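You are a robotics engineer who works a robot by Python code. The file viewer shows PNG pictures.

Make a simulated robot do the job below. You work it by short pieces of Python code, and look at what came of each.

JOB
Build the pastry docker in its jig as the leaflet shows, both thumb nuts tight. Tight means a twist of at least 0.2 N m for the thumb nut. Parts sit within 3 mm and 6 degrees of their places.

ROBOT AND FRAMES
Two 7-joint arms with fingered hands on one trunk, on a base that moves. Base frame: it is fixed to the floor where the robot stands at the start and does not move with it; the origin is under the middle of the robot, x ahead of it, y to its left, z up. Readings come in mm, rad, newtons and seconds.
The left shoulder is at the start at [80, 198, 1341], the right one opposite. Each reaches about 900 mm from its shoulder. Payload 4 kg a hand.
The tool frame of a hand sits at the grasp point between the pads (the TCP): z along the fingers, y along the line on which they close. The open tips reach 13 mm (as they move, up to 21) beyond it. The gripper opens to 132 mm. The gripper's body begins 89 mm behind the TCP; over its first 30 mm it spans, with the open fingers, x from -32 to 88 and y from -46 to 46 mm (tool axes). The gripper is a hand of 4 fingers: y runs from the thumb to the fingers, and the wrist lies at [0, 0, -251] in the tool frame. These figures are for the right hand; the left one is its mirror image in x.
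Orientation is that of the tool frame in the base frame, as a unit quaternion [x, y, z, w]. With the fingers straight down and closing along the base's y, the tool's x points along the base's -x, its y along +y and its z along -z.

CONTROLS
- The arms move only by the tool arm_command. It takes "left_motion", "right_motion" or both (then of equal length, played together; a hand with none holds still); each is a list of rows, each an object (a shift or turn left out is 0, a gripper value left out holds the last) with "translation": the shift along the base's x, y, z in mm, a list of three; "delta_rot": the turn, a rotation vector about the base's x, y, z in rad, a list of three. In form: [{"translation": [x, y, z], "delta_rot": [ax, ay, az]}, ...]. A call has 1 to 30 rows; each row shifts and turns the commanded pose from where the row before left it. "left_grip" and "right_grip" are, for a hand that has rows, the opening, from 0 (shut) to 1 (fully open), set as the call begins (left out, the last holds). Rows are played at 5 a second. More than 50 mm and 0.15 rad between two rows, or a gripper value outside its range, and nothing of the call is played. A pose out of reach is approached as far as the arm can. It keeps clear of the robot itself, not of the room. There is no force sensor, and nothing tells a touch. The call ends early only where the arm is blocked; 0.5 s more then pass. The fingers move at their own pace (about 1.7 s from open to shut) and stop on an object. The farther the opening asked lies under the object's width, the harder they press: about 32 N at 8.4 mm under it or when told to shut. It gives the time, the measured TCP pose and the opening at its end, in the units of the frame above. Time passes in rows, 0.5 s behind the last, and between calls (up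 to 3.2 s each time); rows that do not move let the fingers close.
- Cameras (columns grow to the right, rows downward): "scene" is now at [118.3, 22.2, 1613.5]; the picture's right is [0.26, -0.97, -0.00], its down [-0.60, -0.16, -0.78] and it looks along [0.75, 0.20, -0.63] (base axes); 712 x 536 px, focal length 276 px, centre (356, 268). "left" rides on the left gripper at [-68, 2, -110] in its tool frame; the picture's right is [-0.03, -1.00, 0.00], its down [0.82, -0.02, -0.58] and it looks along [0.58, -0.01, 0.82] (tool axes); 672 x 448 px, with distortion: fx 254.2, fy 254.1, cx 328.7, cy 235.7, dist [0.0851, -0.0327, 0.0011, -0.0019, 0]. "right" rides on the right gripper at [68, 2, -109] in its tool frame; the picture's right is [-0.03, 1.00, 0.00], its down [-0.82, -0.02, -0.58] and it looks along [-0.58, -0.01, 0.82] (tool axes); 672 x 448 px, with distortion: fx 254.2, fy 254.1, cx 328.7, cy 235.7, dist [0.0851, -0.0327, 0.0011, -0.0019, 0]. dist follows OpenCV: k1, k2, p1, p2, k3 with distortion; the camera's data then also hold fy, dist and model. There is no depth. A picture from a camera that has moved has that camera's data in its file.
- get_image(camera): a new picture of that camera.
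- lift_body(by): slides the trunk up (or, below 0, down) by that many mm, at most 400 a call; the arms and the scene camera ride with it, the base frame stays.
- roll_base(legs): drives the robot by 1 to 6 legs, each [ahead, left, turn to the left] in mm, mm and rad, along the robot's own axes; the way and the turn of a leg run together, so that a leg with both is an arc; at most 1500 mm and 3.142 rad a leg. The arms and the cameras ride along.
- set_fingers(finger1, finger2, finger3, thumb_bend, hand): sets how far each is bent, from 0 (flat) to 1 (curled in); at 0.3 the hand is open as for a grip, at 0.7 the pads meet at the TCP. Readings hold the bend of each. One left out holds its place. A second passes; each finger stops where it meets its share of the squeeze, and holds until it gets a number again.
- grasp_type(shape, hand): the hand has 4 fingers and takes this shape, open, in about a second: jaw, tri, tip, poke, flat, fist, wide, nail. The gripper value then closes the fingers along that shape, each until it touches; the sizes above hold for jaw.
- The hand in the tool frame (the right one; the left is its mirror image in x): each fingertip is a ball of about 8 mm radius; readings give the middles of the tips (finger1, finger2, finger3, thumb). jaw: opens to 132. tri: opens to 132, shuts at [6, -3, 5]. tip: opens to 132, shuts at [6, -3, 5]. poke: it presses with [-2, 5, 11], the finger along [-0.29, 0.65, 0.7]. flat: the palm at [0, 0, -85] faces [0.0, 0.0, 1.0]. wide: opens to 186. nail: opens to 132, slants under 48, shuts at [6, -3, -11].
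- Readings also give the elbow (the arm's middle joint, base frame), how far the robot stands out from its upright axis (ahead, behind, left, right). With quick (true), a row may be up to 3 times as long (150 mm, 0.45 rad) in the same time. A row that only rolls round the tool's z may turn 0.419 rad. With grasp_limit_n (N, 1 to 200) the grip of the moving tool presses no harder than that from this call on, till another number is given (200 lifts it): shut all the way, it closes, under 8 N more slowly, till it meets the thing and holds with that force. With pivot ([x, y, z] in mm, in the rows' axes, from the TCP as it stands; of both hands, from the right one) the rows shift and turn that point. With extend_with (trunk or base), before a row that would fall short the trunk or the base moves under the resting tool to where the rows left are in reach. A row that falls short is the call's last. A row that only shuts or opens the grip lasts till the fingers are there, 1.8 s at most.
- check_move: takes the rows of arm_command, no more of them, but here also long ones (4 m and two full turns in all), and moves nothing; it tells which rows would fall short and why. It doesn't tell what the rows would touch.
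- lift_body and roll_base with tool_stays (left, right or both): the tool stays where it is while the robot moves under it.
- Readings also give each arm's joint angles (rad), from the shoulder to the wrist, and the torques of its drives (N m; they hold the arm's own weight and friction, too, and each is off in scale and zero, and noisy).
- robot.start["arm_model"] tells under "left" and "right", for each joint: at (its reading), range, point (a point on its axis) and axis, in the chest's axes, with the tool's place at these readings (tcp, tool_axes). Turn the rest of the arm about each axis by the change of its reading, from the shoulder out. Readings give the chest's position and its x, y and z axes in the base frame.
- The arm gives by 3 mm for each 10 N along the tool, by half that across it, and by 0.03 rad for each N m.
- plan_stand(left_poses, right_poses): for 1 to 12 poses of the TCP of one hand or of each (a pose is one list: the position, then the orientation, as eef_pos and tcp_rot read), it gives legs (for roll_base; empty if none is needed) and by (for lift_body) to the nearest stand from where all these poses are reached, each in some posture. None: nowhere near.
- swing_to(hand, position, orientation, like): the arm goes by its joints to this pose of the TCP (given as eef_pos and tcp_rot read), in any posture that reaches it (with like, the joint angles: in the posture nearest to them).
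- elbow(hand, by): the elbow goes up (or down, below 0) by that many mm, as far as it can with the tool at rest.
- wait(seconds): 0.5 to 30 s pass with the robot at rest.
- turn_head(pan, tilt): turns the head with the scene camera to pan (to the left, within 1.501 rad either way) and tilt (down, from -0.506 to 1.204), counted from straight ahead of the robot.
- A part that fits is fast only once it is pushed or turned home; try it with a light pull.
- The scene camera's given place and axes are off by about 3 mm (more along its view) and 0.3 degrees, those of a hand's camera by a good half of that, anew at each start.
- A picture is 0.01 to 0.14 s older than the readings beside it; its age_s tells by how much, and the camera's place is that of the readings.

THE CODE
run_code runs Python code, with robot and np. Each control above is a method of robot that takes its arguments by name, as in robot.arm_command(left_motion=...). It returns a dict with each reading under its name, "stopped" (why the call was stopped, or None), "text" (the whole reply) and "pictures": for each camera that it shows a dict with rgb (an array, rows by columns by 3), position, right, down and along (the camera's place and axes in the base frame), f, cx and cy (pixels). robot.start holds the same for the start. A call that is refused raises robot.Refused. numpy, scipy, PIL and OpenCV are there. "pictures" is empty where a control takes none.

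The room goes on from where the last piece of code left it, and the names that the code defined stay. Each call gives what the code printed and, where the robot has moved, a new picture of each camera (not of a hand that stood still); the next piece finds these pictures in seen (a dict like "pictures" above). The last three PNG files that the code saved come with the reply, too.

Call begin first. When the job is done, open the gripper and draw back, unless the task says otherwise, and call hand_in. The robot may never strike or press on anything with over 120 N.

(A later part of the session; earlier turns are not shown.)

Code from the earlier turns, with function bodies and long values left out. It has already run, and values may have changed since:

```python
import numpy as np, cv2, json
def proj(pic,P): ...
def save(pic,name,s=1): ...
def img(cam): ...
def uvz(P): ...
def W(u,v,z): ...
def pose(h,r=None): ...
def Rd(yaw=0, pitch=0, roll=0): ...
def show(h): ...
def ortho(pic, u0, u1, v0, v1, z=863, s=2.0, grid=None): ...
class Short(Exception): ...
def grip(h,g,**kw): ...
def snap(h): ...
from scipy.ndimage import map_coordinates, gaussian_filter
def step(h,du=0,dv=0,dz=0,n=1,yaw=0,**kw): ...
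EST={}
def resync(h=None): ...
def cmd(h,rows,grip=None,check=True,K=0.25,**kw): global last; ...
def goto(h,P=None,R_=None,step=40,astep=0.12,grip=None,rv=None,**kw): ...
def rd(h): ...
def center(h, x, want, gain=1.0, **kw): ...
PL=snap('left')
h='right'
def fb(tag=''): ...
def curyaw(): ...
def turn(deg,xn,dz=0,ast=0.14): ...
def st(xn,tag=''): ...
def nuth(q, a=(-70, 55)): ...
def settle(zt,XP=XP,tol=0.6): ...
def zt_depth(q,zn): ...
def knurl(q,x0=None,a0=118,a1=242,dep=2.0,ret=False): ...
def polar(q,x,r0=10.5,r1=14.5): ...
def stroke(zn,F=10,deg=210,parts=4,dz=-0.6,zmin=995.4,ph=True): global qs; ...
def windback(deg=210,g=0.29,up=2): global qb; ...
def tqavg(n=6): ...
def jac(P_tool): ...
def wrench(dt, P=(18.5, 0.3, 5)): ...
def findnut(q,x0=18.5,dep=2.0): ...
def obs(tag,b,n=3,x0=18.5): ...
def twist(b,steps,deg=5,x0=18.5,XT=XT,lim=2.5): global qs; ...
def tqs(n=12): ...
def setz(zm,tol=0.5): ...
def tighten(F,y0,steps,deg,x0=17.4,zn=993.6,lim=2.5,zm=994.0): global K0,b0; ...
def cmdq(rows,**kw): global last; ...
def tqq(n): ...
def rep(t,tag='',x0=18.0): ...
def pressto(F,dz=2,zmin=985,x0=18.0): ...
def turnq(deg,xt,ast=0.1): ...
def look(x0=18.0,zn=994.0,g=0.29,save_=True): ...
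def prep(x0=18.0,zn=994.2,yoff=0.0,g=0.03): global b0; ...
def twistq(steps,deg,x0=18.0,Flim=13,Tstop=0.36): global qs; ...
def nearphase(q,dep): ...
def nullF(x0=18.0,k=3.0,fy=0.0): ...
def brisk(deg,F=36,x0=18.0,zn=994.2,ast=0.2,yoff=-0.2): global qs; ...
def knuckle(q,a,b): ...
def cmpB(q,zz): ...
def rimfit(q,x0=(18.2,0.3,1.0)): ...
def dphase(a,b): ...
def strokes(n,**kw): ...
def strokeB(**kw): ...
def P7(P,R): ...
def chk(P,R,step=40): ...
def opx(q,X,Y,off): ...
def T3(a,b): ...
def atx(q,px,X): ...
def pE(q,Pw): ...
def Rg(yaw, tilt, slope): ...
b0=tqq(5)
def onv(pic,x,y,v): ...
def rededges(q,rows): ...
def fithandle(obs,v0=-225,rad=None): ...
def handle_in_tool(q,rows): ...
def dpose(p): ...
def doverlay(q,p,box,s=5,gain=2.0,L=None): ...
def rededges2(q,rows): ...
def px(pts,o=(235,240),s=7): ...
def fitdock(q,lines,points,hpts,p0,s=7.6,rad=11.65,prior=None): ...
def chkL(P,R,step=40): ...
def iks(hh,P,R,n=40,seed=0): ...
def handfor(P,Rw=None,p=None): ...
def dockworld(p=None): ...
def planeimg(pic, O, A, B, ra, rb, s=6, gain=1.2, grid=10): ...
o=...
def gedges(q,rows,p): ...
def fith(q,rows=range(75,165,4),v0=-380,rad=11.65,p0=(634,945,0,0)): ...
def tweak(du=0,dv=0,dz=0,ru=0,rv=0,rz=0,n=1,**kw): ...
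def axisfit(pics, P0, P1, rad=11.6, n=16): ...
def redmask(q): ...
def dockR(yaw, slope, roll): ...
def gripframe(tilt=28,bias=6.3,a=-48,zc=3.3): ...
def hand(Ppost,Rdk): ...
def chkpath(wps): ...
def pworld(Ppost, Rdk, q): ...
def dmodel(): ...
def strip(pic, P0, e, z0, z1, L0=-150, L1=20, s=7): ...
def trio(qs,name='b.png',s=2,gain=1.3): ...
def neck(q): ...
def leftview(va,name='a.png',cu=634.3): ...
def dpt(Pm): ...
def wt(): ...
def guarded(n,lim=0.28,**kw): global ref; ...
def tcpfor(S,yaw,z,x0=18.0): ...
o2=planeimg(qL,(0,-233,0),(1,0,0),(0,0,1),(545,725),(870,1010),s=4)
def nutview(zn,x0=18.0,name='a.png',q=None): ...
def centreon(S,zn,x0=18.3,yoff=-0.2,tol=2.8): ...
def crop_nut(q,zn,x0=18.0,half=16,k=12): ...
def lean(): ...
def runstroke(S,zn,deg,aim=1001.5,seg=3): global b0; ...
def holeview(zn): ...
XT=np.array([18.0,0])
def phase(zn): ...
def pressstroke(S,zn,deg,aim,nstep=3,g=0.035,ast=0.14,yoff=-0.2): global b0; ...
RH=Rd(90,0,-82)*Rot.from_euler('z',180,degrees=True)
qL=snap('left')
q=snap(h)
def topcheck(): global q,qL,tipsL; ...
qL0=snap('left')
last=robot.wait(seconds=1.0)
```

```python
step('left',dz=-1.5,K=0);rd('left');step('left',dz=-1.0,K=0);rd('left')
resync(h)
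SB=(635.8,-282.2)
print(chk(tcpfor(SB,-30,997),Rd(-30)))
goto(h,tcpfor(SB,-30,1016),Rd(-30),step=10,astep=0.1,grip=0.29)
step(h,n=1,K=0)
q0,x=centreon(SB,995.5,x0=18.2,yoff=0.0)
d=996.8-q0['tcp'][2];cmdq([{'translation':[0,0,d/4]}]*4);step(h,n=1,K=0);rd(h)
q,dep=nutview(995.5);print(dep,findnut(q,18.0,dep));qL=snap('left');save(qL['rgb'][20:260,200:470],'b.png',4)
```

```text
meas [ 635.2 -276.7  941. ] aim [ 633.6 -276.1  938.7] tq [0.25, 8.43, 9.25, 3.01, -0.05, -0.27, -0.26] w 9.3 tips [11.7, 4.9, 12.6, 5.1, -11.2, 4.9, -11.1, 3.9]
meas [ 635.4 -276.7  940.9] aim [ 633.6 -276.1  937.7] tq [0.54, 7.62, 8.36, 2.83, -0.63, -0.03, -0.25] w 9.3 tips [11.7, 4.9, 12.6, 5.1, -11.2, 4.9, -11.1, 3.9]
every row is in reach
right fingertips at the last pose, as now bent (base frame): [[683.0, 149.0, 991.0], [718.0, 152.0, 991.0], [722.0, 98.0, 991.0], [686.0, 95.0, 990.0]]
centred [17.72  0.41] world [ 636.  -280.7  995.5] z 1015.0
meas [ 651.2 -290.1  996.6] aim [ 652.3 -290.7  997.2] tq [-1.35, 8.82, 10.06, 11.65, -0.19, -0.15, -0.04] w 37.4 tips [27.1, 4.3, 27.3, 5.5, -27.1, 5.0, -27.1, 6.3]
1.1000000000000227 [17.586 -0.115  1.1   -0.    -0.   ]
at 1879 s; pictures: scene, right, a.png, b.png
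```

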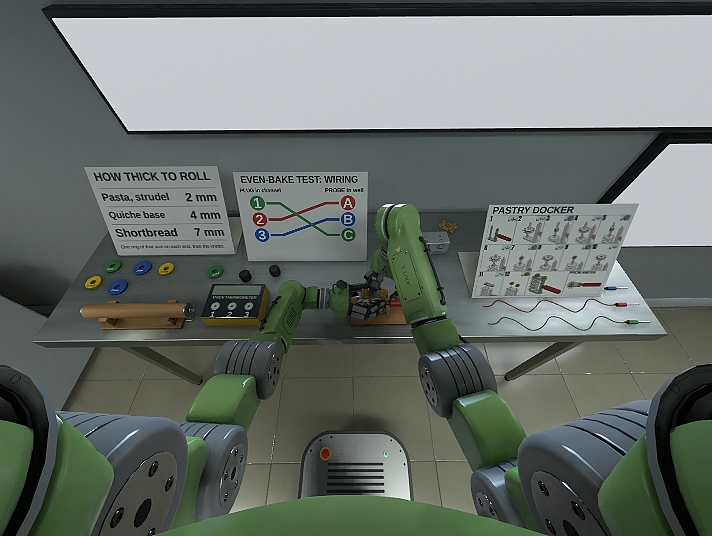

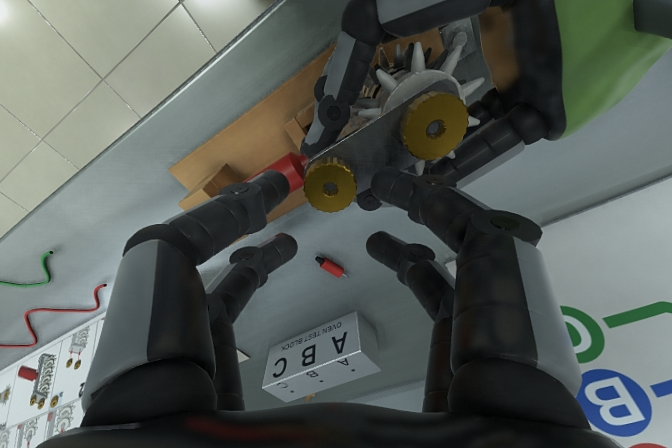

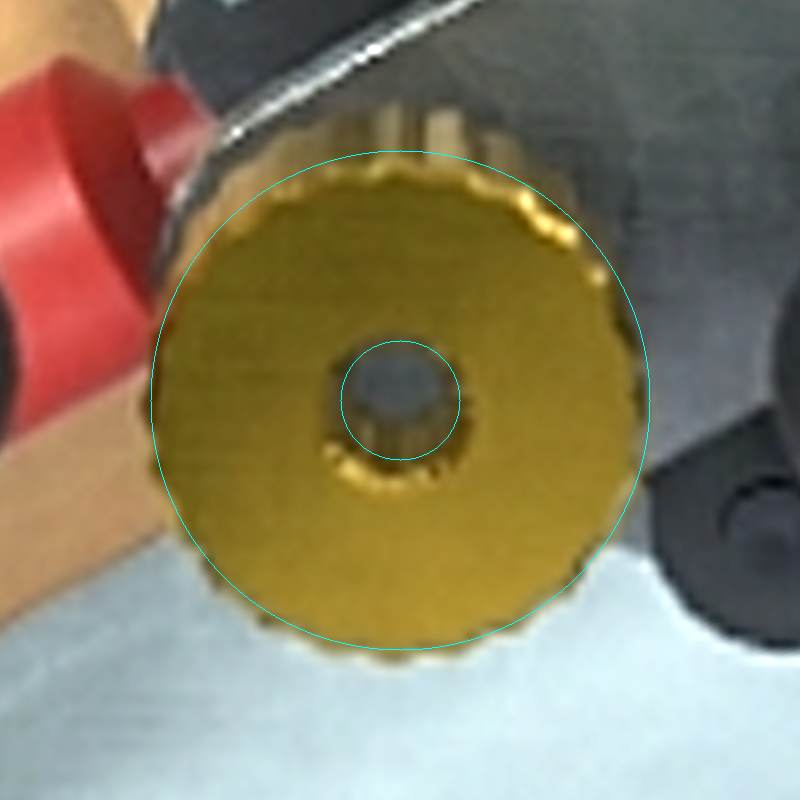

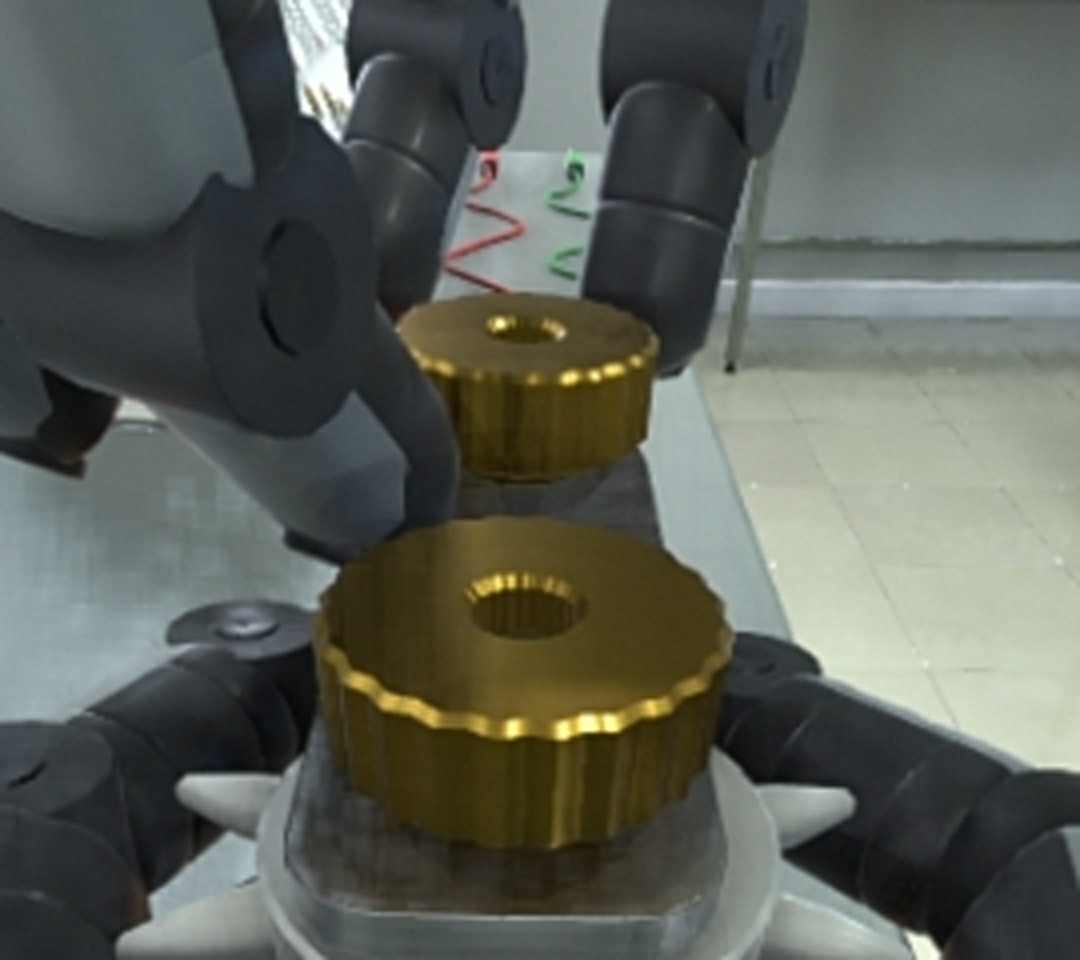

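```python
def lcrop(): return img('left')['rgb'][60:250,255:410]
def pinchturn(zn,steps,deg,F=12,ast=0.12,show_=True):
    global b0
    b0=tqq(3);ims=[crop_nut(snap(h),zn)];ls=[lcrop()];print('open',phase(zn),'yaw %.1f'%curyaw())
    cmd(h,[{"translation":[0,0,0]}],0.0,check=False,K=0,grasp_limit_n=F);rep(tqq(2));ims.append(crop_nut(snap(h),zn));ls.append(lcrop());done=0
    for i in range(steps):
        t1=turnq(-deg,XT,ast=ast);t2=tqq(2);w=rep((t1+2*t2)/3);done+=deg;ims.append(crop_nut(snap(h),zn));ls.append(lcrop())
        tp=np.array(last['right_fingertips'])
        if tp[0,1]-tp[3,1]<32.5: print('pinch narrowed');break
    grip(h,0.29,K=0);print('open',phase(zn),'yaw %.1f'%curyaw());ims.append(crop_nut(snap(h),zn));ls.append(lcrop())
    while len(ims)%4: ims.append(0*ims[0])
    save(np.vstack([np.hstack(ims[i:i+4]) for i in range(0,len(ims),4)]),'a.png');save(np.hstack(ls),'b.png',1.5);return done
center(h,(17.6,-0.1),(18.1,0.0),K=0)
turned=pinchturn(995.5,3,22.5)
```

```text
open (0.5, np.float64(0.6), 0.13) yaw -30.0
 yaw -30.0 aim 997.2 axis [ 635.4 -283.5  995.5] F [ 0.2 -0.8 -1.6] twist 0.01 tips [[18.1, 17.0, 5.0], [18.5, -17.9, 4.9]]
 yaw -52.5 aim 997.2 axis [ 636.8 -281.6  995.7] F [ 0.3 -1.6 -1.7] twist 0.08 tips [[18.1, 17.0, 5.0], [18.5, -17.9, 4.9]]
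 yaw -75.0 aim 997.2 axis [ 635.7 -283.3  996.6] F [-0.7 -0.1 -2.2] twist 0.02 tips [[17.3, 16.9, 5.4], [18.1, -18.3, 5.2]]
 yaw -97.5 aim 997.2 axis [ 635.9 -282.4  997.8] F [-0.9  0.  -1.1] twist 0.08 tips [[18.1, 17.3, 4.4], [18.1, -18.3, 5.2]]
open (-2.0, np.float64(5.2), 0.07) yaw -97.5
at 1889 s; pictures: scene, right, a.png, b.png
```

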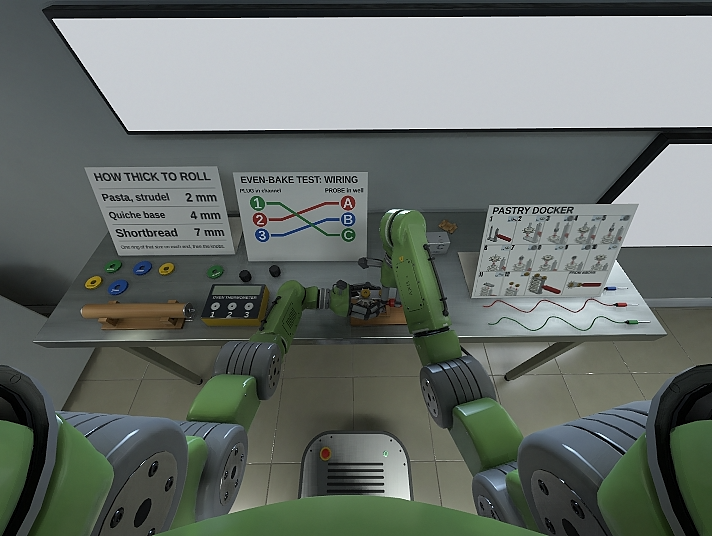

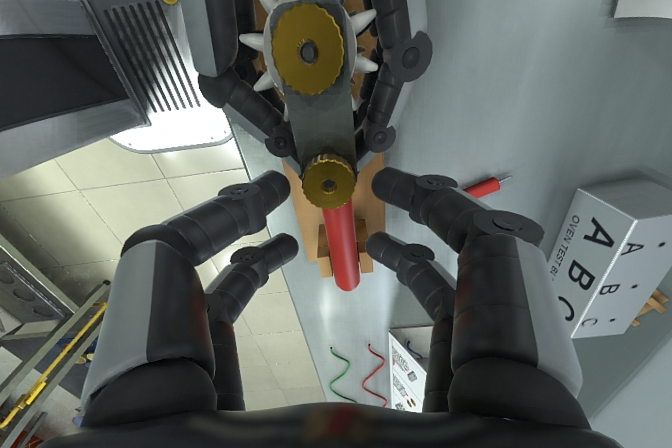

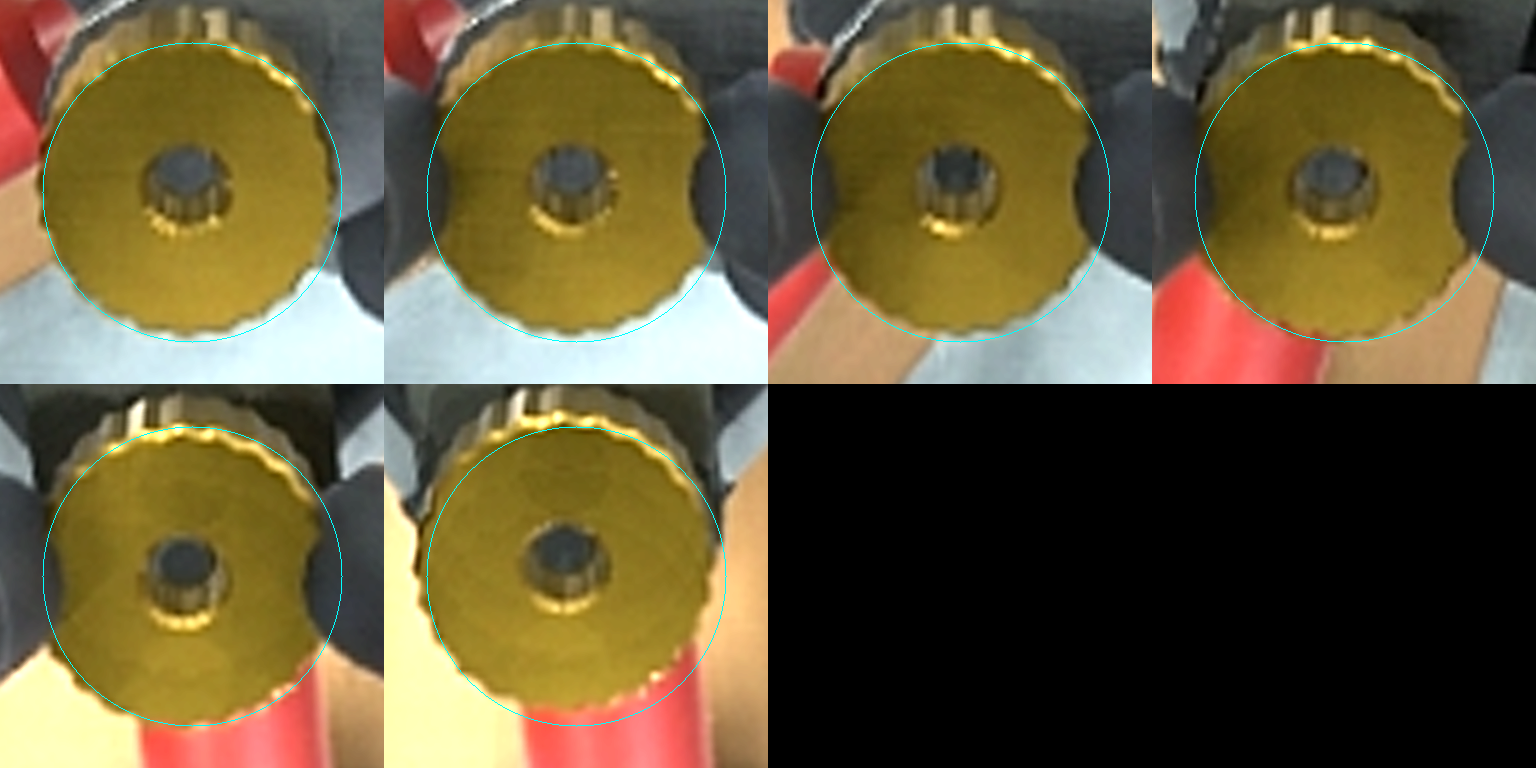

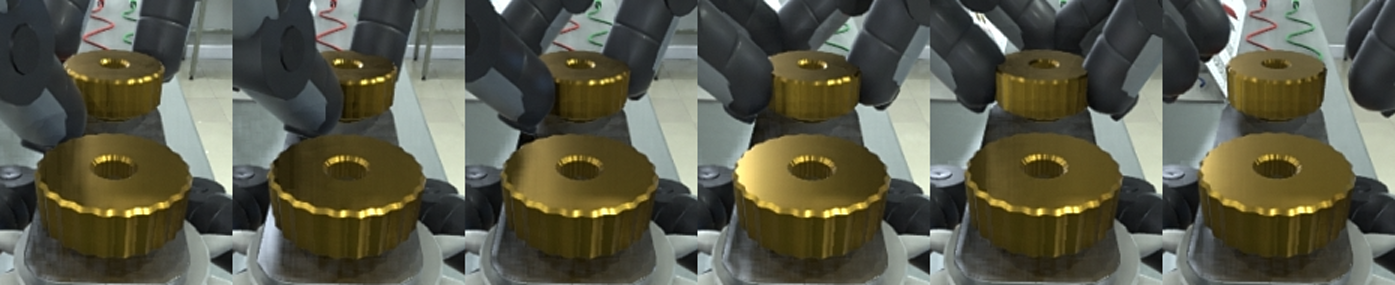

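```python
def lprof(im=None):
    im=img('left')['rgb'] if im is None else im
    g=im.astype(float);gold=(g[...,0]+g[...,1]-2*g[...,2])/(g.sum(2)+20)
    def edge(r0,r1,c0,c1):
        p=gold[r0:r1,c0:c1].mean(1);lo=p[:2].mean();hi=p[-2:].mean();return r0+(1-np.clip((p-lo)/(hi-lo),0,1)).sum()
    # far top edge of nut B, near lower edge of nut B, far top edge of nut A
    return np.round([edge(89,99,322,343),edge(135,146,322,343),edge(145,156,322,343)],2)
H=[lprof()];print(H)
def recentre(S,zn,x0=18.15,yoff=0.0,dz=1.2):
    for i in range(4):
        q=snap(h);dep=q['tcp'][2]-zn;x=findnut(q,x0,dep);Pw=uvz(q['tcp']+q['rot'].apply([x[0],x[1],dep]))
        if np.hypot(Pw[0]-S[0],Pw[1]-S[1])>2.8 or np.hypot(x[0]-x0,x[1]-yoff)>2.6: nutview(zn,q=q);raise Short('fit far from the stud %s %s'%(Pw.round(1),x))
        if np.hypot(x[0]-x0,x[1]-yoff)<0.5: break
        center(h,x,(x0,yoff),K=0,gain=0.85);step(h,n=1,K=0)
    print('centred',x[:2].round(2),'world',Pw.round(1),'z',q['tcp'][2],'aim',EST[h][0][2].round(1));return q,x
step(h,dz=-0.6,K=0)
turnq(-30-curyaw(),XT,ast=0.14);recentre(SB,995.3)
turned+=pinchturn(995.3,3,32.5);H.append(lprof());print(turned,H)
```

```text
[array([ 93.82, 140.3 , 149.  ])]
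centred [18.12 -0.28] world [ 636.6 -282.2  995.3] z 995.9 aim 996.6
open (5.9, np.float64(5.8), 0.17) yaw -30.0
 yaw -30.0 aim 996.6 axis [ 636.7 -282.3  995.8] F [ 0.7 -0.7 -2. ] twist 0.04 tips [[17.9, 17.9, 4.2], [17.9, -17.4, 4.1]]
 yaw -62.5 aim 996.6 axis [ 635.5 -281.2  995.5] F [-1.1 -1.  -2.3] twist 0.05 tips [[18.2, 17.0, 5.3], [17.9, -17.4, 4.1]]
 yaw -95.0 aim 996.6 axis [ 636.9 -280.8  995.4] F [1.5 1.4 1.4] twist 0.04 tips [[17.5, 17.1, 4.7], [17.9, -17.4, 4.1]]
 yaw -127.5 aim 996.6 axis [ 636.9 -281.5  995.2] F [ 2.5 -0.5  0.7] twist 0.01 tips [[17.5, 17.1, 4.7], [17.9, -17.4, 4.1]]
open (7.4, np.float64(14.7), 0.14) yaw -127.5
165.0 [array([ 93.82, 140.3 , 149.  ]), array([ 94.21, 141.17, 149.53])]
at 1904 s; pictures: scene, right, a.png, b.png
```

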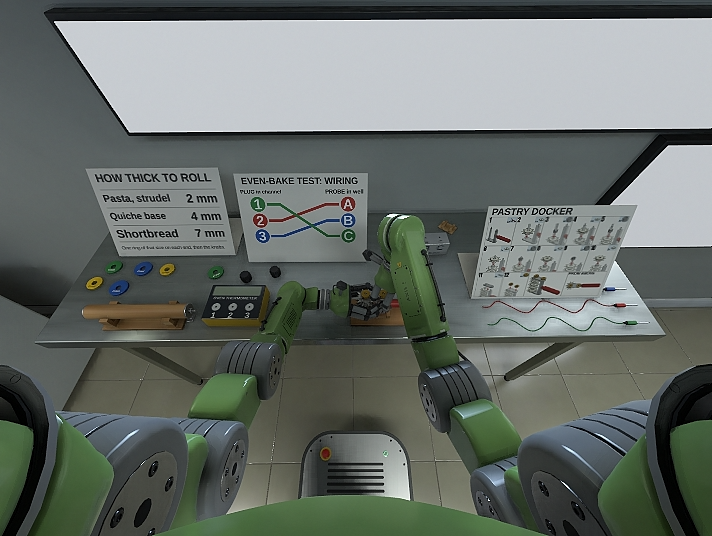

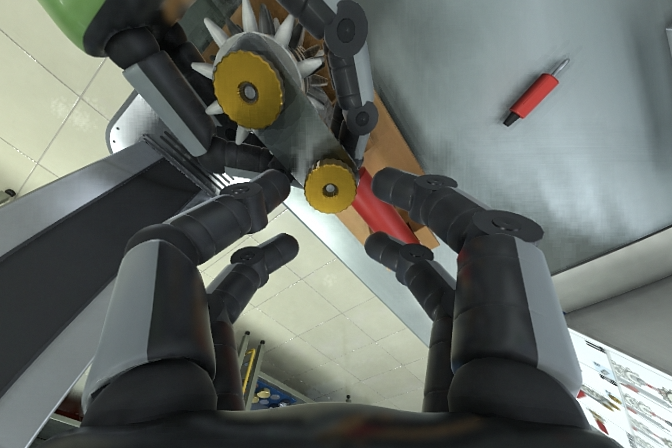

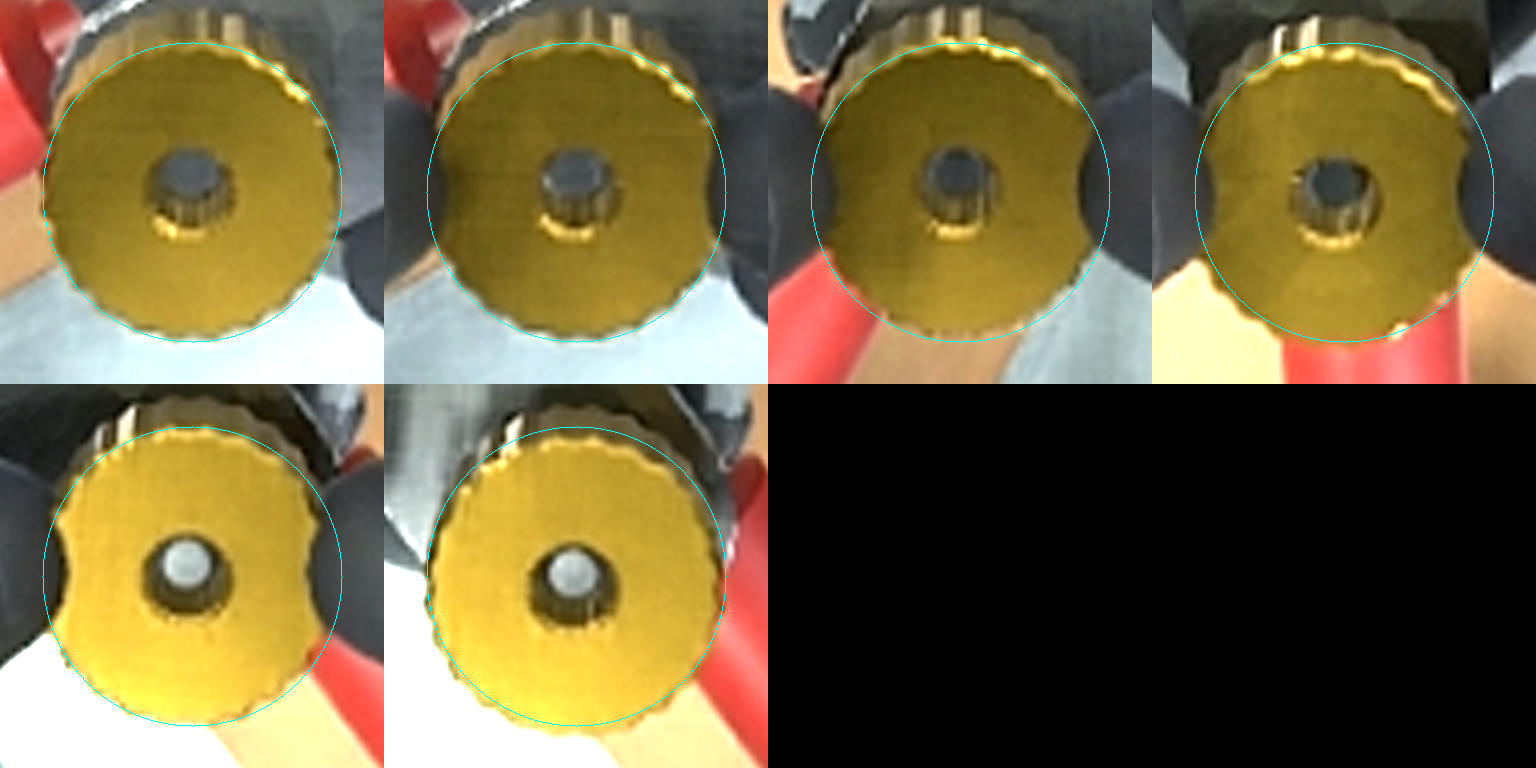

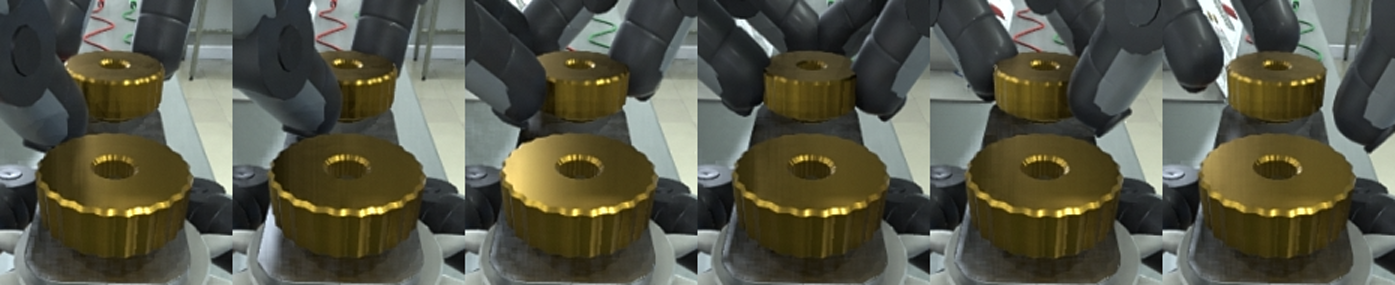

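```python
def pinchturn(zn,steps,deg,F=12,ast=0.12,Tstop=0.125):
    global b0,seated
    b0=tqq(3);ims=[crop_nut(snap(h),zn)];ls=[lcrop()];p0_=phase(zn);print('open',p0_,'yaw %.1f'%curyaw());seated=False
    cmd(h,[{"translation":[0,0,0]}],0.0,check=False,K=0,grasp_limit_n=F);rep(tqq(2));ims.append(crop_nut(snap(h),zn));ls.append(lcrop());done=0
    for i in range(steps):
        t1=turnq(-deg,XT,ast=ast);t2=tqq(3);w=rep((t1+3*t2)/4);done+=deg;q=snap(h);ims.append(crop_nut(q,zn));ls.append(lcrop())
        tp=np.array(last['right_fingertips']);x=findnut(q,18.0,q['tcp'][2]-zn)
        if tp[0,1]-tp[3,1]<32.5 or abs(x[0]-18.1)>2.2 or w[5]>Tstop: print('stop',x.round(1));seated=True;break
    grip(h,0.29,K=0);print('open',phase(zn),'yaw %.1f'%curyaw());ims.append(crop_nut(snap(h),zn));ls.append(lcrop())
    while len(ims)%4: ims.append(0*ims[0])
    save(np.vstack([np.hstack(ims[i:i+4]) for i in range(0,len(ims),4)]),'a.png');save(np.hstack(ls),'b.png',1.3);return done
SB=(636.2,-281.8)
for zn in (995.0,994.8):
    turnq(-30-curyaw(),XT,ast=0.14);recentre(SB,zn)
    turned+=pinchturn(zn,4,24.4);H.append(lprof());print(turned,H[-1])
    if seated: break
```

```text
centred [17.73  0.47] world [ 636.  -281.5  995. ] z 995.9 aim 996.6
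open (0.6, np.float64(0.8), 0.15) yaw -30.0
 yaw -30.0 aim 996.6 axis [ 635.5 -282.2  995.7] F [ 0.2 -0.2 -1.9] twist -0.02 tips [[18.3, 18.1, 4.7], [17.5, -17.4, 5.5]]
 yaw -54.4 aim 996.6 axis [ 636.4 -282.5  994.8] F [-0.6 -0.7  0.5] twist 0.00 tips [[18.0, 17.8, 5.1], [17.5, -17.4, 5.5]]
 yaw -78.8 aim 996.6 axis [ 635.6 -282.4  994.8] F [ 0.1 -0.2 -1.1] twist 0.00 tips [[18.0, 17.8, 5.1], [17.5, -17.4, 5.5]]
 yaw -103.2 aim 996.6 axis [ 634.6 -283.2  994.8] F [-0.5 -0.6 -0.2] twist 0.11 tips [[17.7, 18.4, 5.1], [18.7, -16.6, 4.9]]
 yaw -127.6 aim 996.6 axis [ 636.6 -283.1  996. ] F [-0.7  1.6 -0.6] twist 0.10 tips [[18.1, 16.9, 5.2], [18.0, -16.2, 4.8]]
open (-0.3, np.float64(7.3), 0.12) yaw -127.6
262.6 [ 94.32 141.38 149.26]
centred [17.74 -0.37] world [ 635.2 -282.5  994.8] z 996.8 aim 996.6
open (6.7, np.float64(6.7), 0.16) yaw -30.0
 yaw -30.0 aim 996.6 axis [ 636.9 -282.7  996.1] F [ 0.7  0.6 -0.4] twist -0.05 tips [[18.4, 17.8, 4.6], [17.8, -16.8, 5.2]]
 yaw -54.4 aim 996.6 axis [ 636.1 -282.6  995.8] F [-0.6  0.6 -1.8] twist 0.14 tips [[18.4, 17.8, 4.6], [17.9, -17.7, 5.0]]
stop [20.  -0.6  1.   0.  -0. ]
open (-5.0, np.float64(4.3), 0.18) yaw -54.4
287.0 [ 94.52 141.3  149.11]
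at 1938 s; pictures: scene, right, a.png, b.png
```

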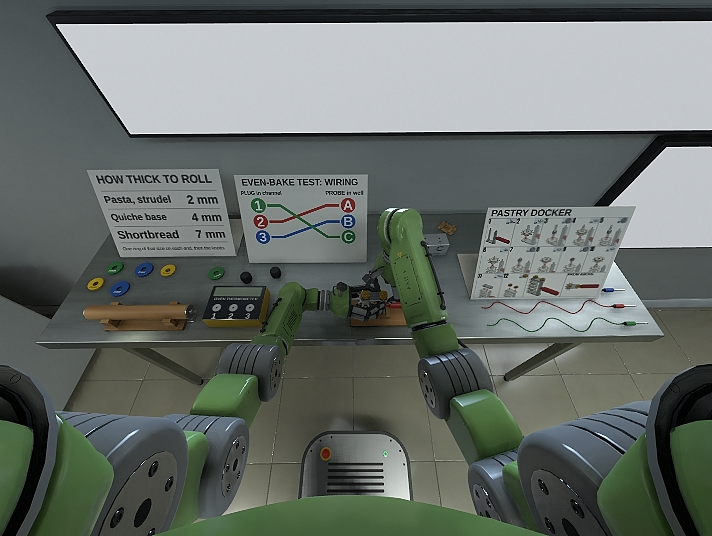

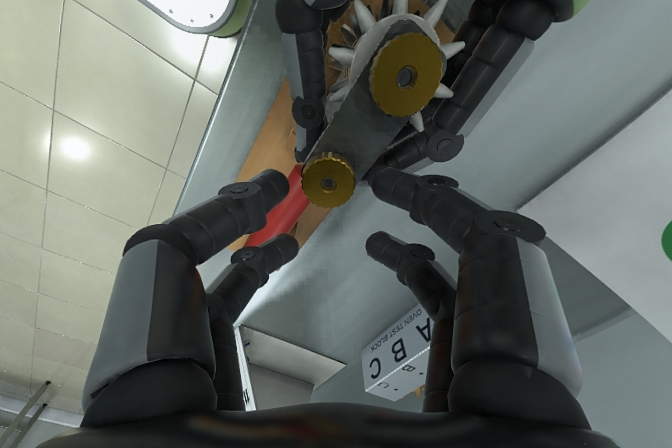

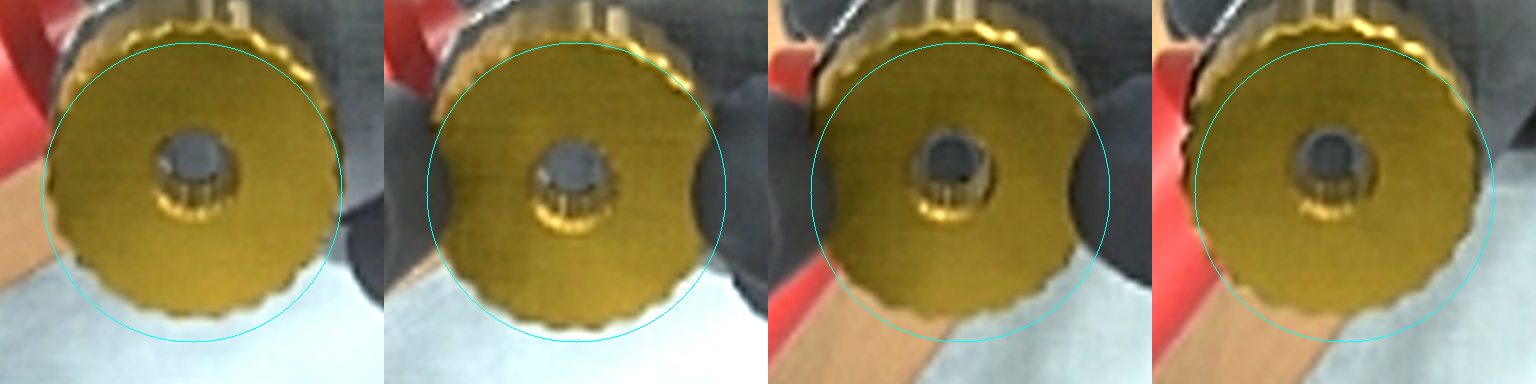

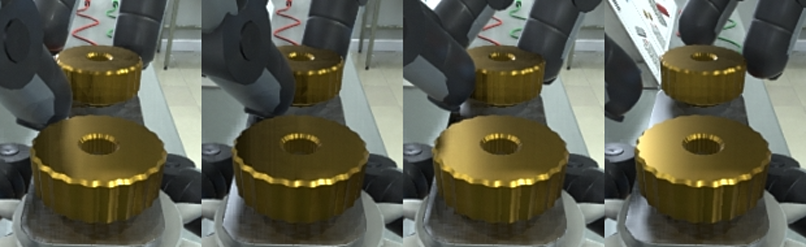

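```python
qL=snap('left')
print('px per mm',proj(qL,W(636,-282,995))-proj(qL,W(636,-282,996)))
def unroll(im,which,k=4):
    # the nut's near side, unrolled by angle, from the left picture
    g=im.astype(float);gold=gaussian_filter((g[...,0]+g[...,1]-2*g[...,2])/(g.sum(2)+20),0.5)
    return gold
def rimphase(which,pic=None,ret=False):
    pic=pic or snap('left');z0=994.5;S=SB if which=='B' else (636.2,-231.8)
    g=pic['rgb'].astype(float);lum=g[...,:2].mean(2);gold=(g[...,0]+g[...,1]-2*g[...,2])/(g.sum(2)+20)
    # centre from the hole
    c=proj(pic,W(S[0],S[1],z0));r0,c0=int(c[1]),int(c[0])
    a=np.radians(np.arange(-50,50.1,1.0));rr=np.linspace(10.5,14,29)
    out=None
    im=ortho(pic,S[0]-16,S[0]+16,S[1]-16,S[1]+18,z=z0,s=14)
    return im
save(np.hstack([rimphase('B',qL),rimphase('A',qL)]),'a.png',1.5)
save(qL['rgb'][80:250,265:400],'b.png',7)
```

```text
px per mm [-0.066  3.091]
at 1938 s; pictures: a.png, b.png
```

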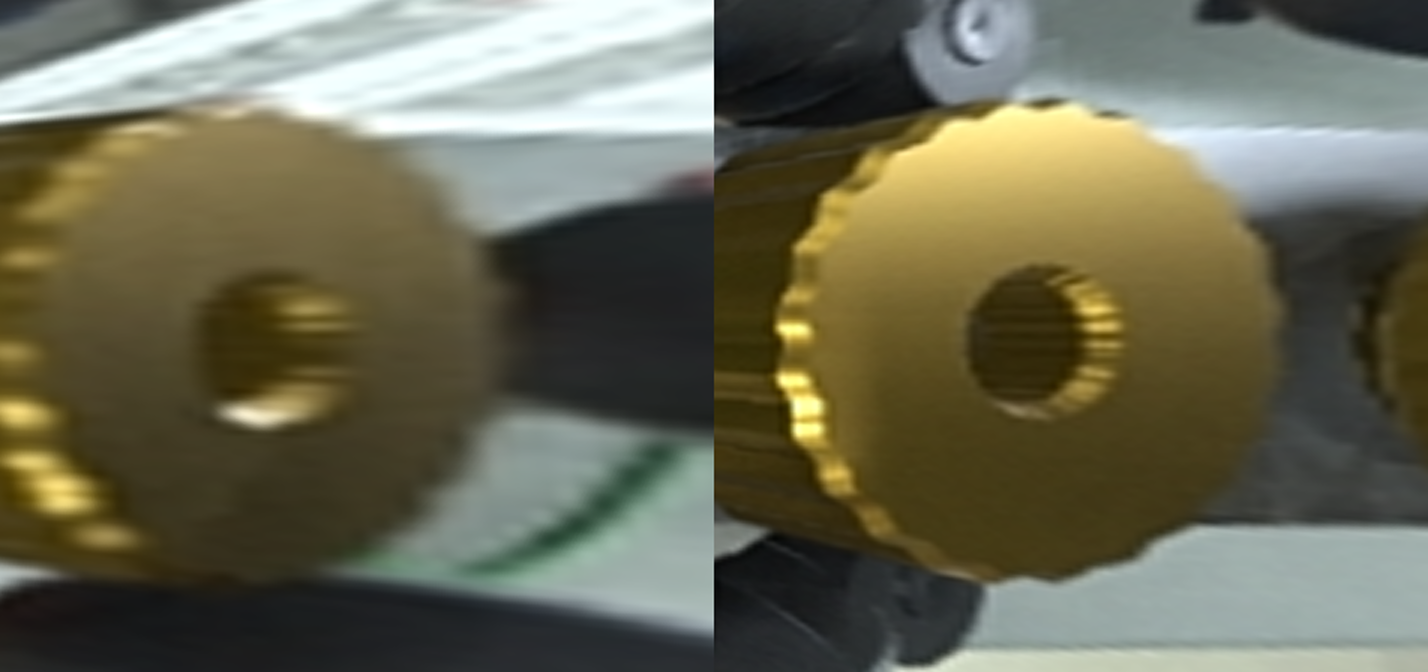

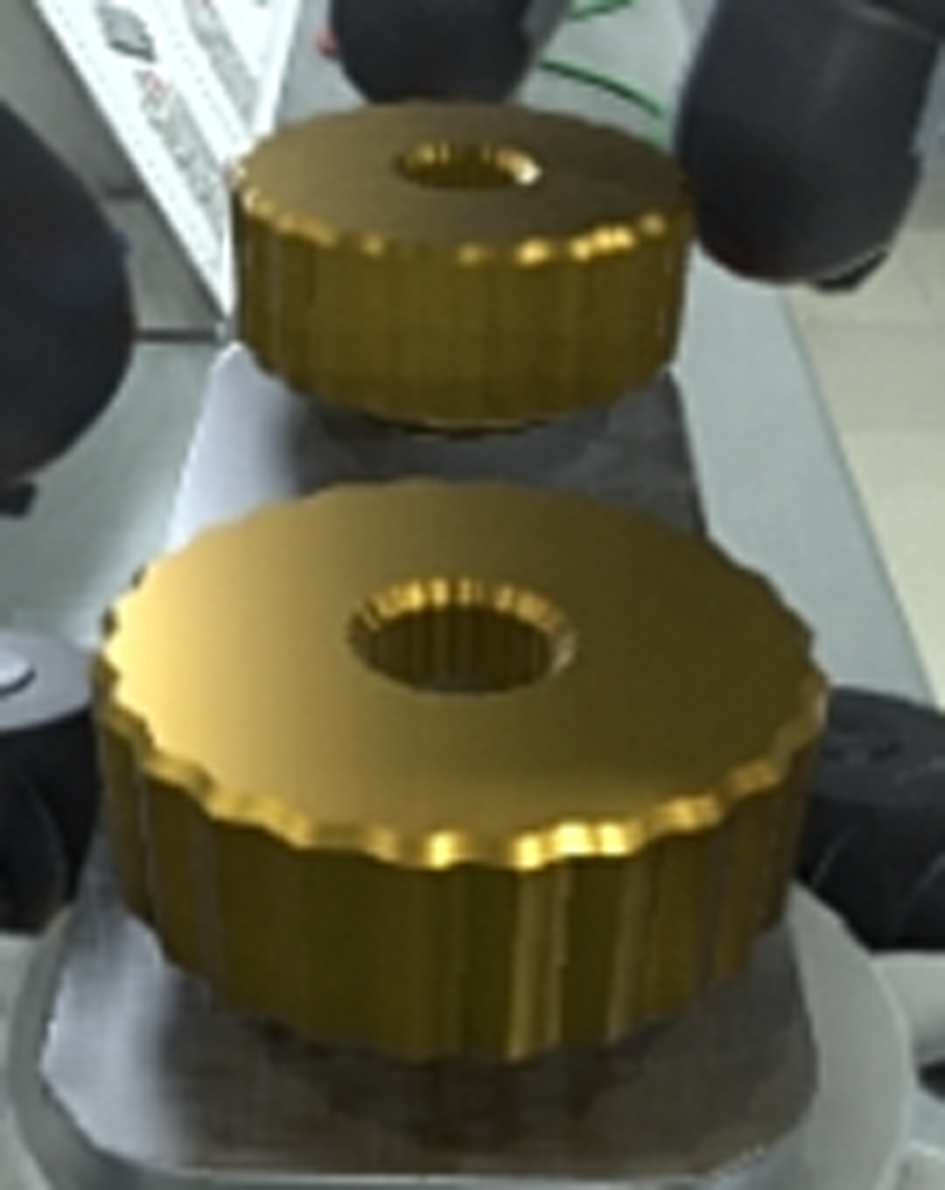

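```python
def lphase(pic,which='B'):
    # phase of the highlights along the near rim, in the left picture
    g=pic['rgb'].astype(float);lum=g[...,:2].mean(2)
    if which=='B': cx,R,rows=331.2,33.0,(111,120)
    else: cx,R,rows=331.2,52.0,(194,206)
    a=np.radians(np.arange(-37.5,37.5,0.5));d=(106.3 if which=='B' else 56.3)
    xs=cx+R*np.sin(a)*np.sqrt(1-(12.5/d)**2)/(1-12.5/d*np.cos(a)*0.9)
    return xs
def strip_l(pic,which='B'):
    return pic['rgb'][104:146,292:372] if which=='B' else pic['rgb'][178:238,274:390]
def finesteps(zn,steps,deg,F,which='B',Tstop=0.4,nav=4,ast=0.12):
    global b0,log
    b0=tqq(8);print('open',phase(zn),'yaw %.1f'%curyaw(),'q7',b0[6].round(3));ls=[strip_l(img('left'),which)];ims=[crop_nut(snap(h),zn,k=8)];log=[]
    cmd(h,[{"translation":[0,0,0]}],0.0,check=False,K=0,grasp_limit_n=min(F,12))
    if F>12: cmd(h,[{"translation":[0,0,0]}]*2,0.0,check=False,K=0,grasp_limit_n=F)
    rep(tqq(nav));ims.append(crop_nut(snap(h),zn,k=8));ls.append(strip_l(img('left'),which))
    for i in range(steps):
        t1=turnq(-deg,XT,ast=ast);t2=tqq(nav);t=(t1+nav*t2)/(nav+1);w=wrench(t-b0,(18,0,5));q=snap(h);ims.append(crop_nut(q,zn,k=8));ls.append(strip_l(img('left'),which))
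        tp=np.array(last['right_fingertips']);dep=q['tcp'][2]-zn;x=findnut(q,18.0,dep);k=knurl(q,x,a0=135,a1=225);log.append(w[5])
        print('yaw %.1f twist %.3f q7 %.2f %.2f F'%(curyaw(),w[5],(t1-b0)[6],(t2-b0)[6]),w[:3].round(1),'nut',x[:2].round(1),'knurl',k[1:],'gap %.1f'%(tp[0,1]-tp[3,1]))
        if tp[0,1]-tp[3,1]<30.5 or abs(x[0]-18.1)>2.8 or w[5]>Tstop: print('stop');break
    grip(h,0.29,K=0);print('open',phase(zn),'yaw %.1f'%curyaw());ims.append(crop_nut(snap(h),zn,k=8));ls.append(strip_l(img('left'),which))
    while len(ims)%5: ims.append(0*ims[0])
    save(np.vstack([np.hstack(ims[i:i+5]) for i in range(0,len(ims),5)]),'a.png')
    while len(ls)%2: ls.append(0*ls[0])
    n=len(ls)//2;save(np.hstack([np.vstack(ls[:n]),np.vstack(ls[n:])]),'b.png',5 if which=='B' else 4)
turnq(-72-curyaw(),XT,ast=0.14);step(h,dz=-0.5,K=0);recentre(SB,994.7)
finesteps(994.7,8,4.0,16)
```

```text
centred [17.4  -0.63] world [ 635.8 -281.7  994.7] z 995.7 aim 996.1
open (5.4, np.float64(2.4), 0.19) yaw -72.0 q7 -0.112
 yaw -72.0 aim 996.1 axis [ 635.  -281.   994.7] F [-1.1 -0.1 -1.2] twist 0.02 tips [[18.0, 18.0, 4.3], [19.5, -17.9, 4.8]]
yaw -76.0 twist 0.030 q7 -0.01 0.03 F [-2.2 -0.7 -1.6] nut [18.5  0.3] knurl (0.12, 1.8) gap 35.6
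yaw -80.0 twist 0.011 q7 -0.04 0.00 F [-1.8 -0.9 -0.8] nut [18.2  0.4] knurl (0.14, -2.7) gap 35.3
yaw -84.0 twist 0.015 q7 0.06 0.01 F [1.2 0.5 1.6] nut [18.1  0.1] knurl (0.2, -6.3) gap 35.0
yaw -88.0 twist 0.037 q7 0.05 0.03 F [-0.3 -0.1 -0.5] nut [17.1 -0.1] knurl (0.09, 3.7) gap 34.8
yaw -92.0 twist 0.120 q7 0.11 0.11 F [-1.8 -0.6 -0.1] nut [17.9  0. ] knurl (0.13, 0.9) gap 34.5
yaw -96.0 twist 0.172 q7 0.23 0.17 F [-1.9  0.2 -1.3] nut [18.5 -0.1] knurl (0.09, -2.4) gap 34.0
yaw -100.0 twist 0.190 q7 0.20 0.19 F [-1.   0.1  0.8] nut [19.  -0.1] knurl (0.17, -2.7) gap 34.5
yaw -104.0 twist 0.161 q7 0.16 0.17 F [-0.7  0.2  1.8] nut [18.9 -0.1] knurl (0.17, -3.8) gap 34.0
open (-3.8, np.float64(10.2), 0.16) yaw -104.0
at 1970 s; pictures: scene, right, a.png, b.png
```

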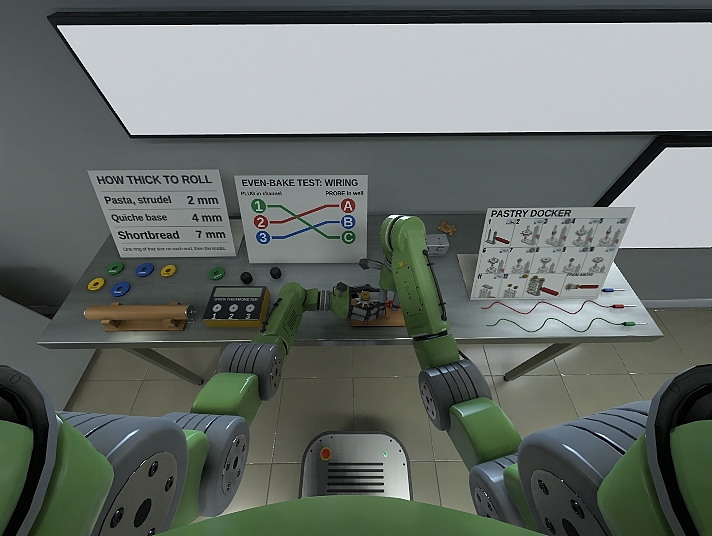

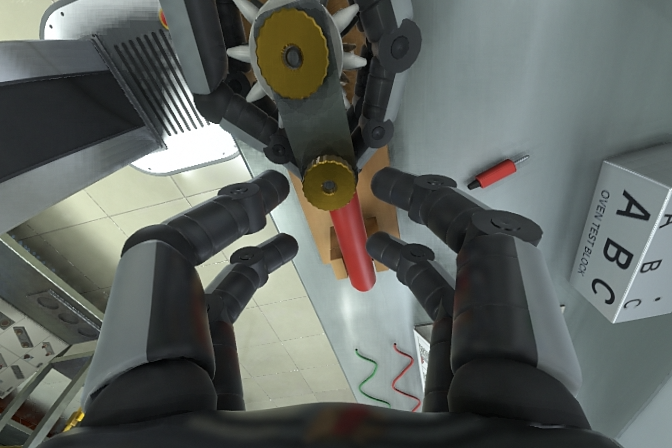

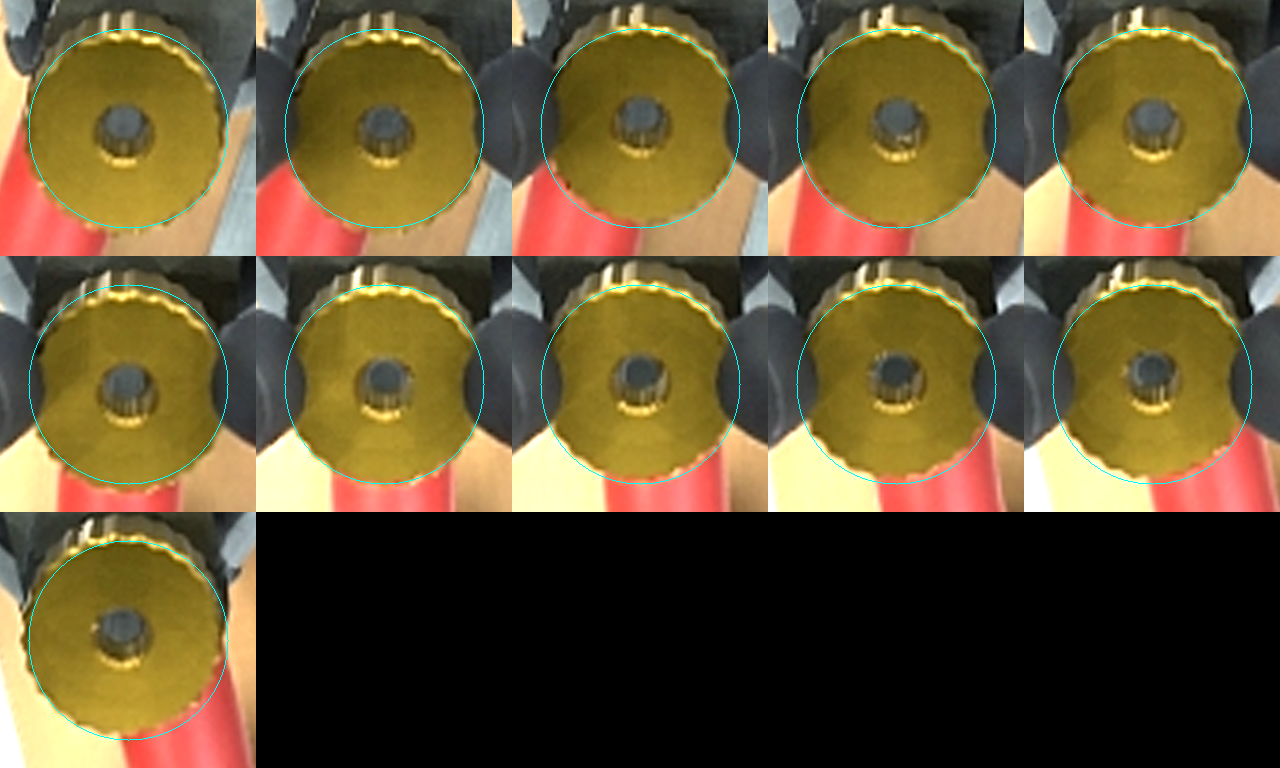

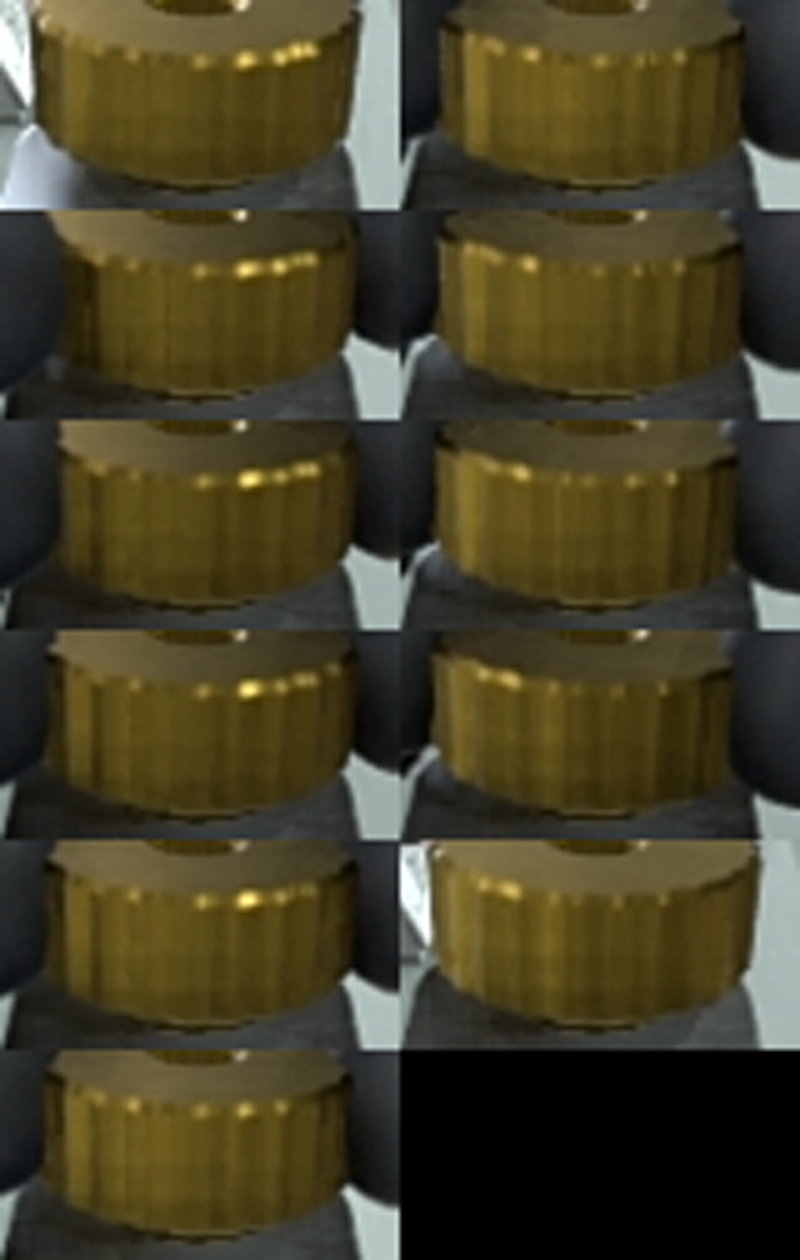

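```python
turnq(-75-curyaw(),XT,ast=0.14);step(h,dz=0.3,K=0);recentre(SB,994.5);rd('left')
finesteps(994.5,8,3.5,32,Tstop=0.42)
rd('left')
```

```text
centred [18.58  0.28] world [ 635.9 -280.4  994.6] z 995.0 aim 996.4
meas [ 635.6 -276.7  940.7] aim [ 633.6 -276.1  937.7] tq [0.35, 7.87, 8.33, 2.89, -0.5, -0.09, -0.24] w 9.5 tips [11.7, 4.9, 12.6, 5.1, -11.2, 4.9, -11.3, 4.2]
open (-4.3, np.float64(10.6), 0.18) yaw -75.0 q7 -0.094
  off the aim by [ 0.2 -4.  -1.2] [-0.     0.     0.002]
 yaw -75.0 aim 996.4 axis [ 636.9 -285.6  995.3] F [10.6  5.1  2.7] twist -0.06 tips [[18.3, 16.0, 4.9], [18.2, -16.1, 3.7]]
yaw -78.5 twist -0.051 q7 0.05 0.03 F [11.8  4.8  3.9] nut [23.3  0.3] knurl (0.18, 7.4) gap 31.1
stop
open (7.5, np.float64(10.8), 0.21) yaw -78.5
meas [ 635.6 -276.7  940.7] aim [ 633.6 -276.1  937.7] tq [0.35, 7.93, 8.4, 2.83, -0.5, -0.1, -0.23] w 9.6 tips [11.7, 4.9, 12.6, 5.1, -11.2, 4.9, -11.3, 4.2]
at 1985 s; pictures: scene, right, a.png, b.png
```

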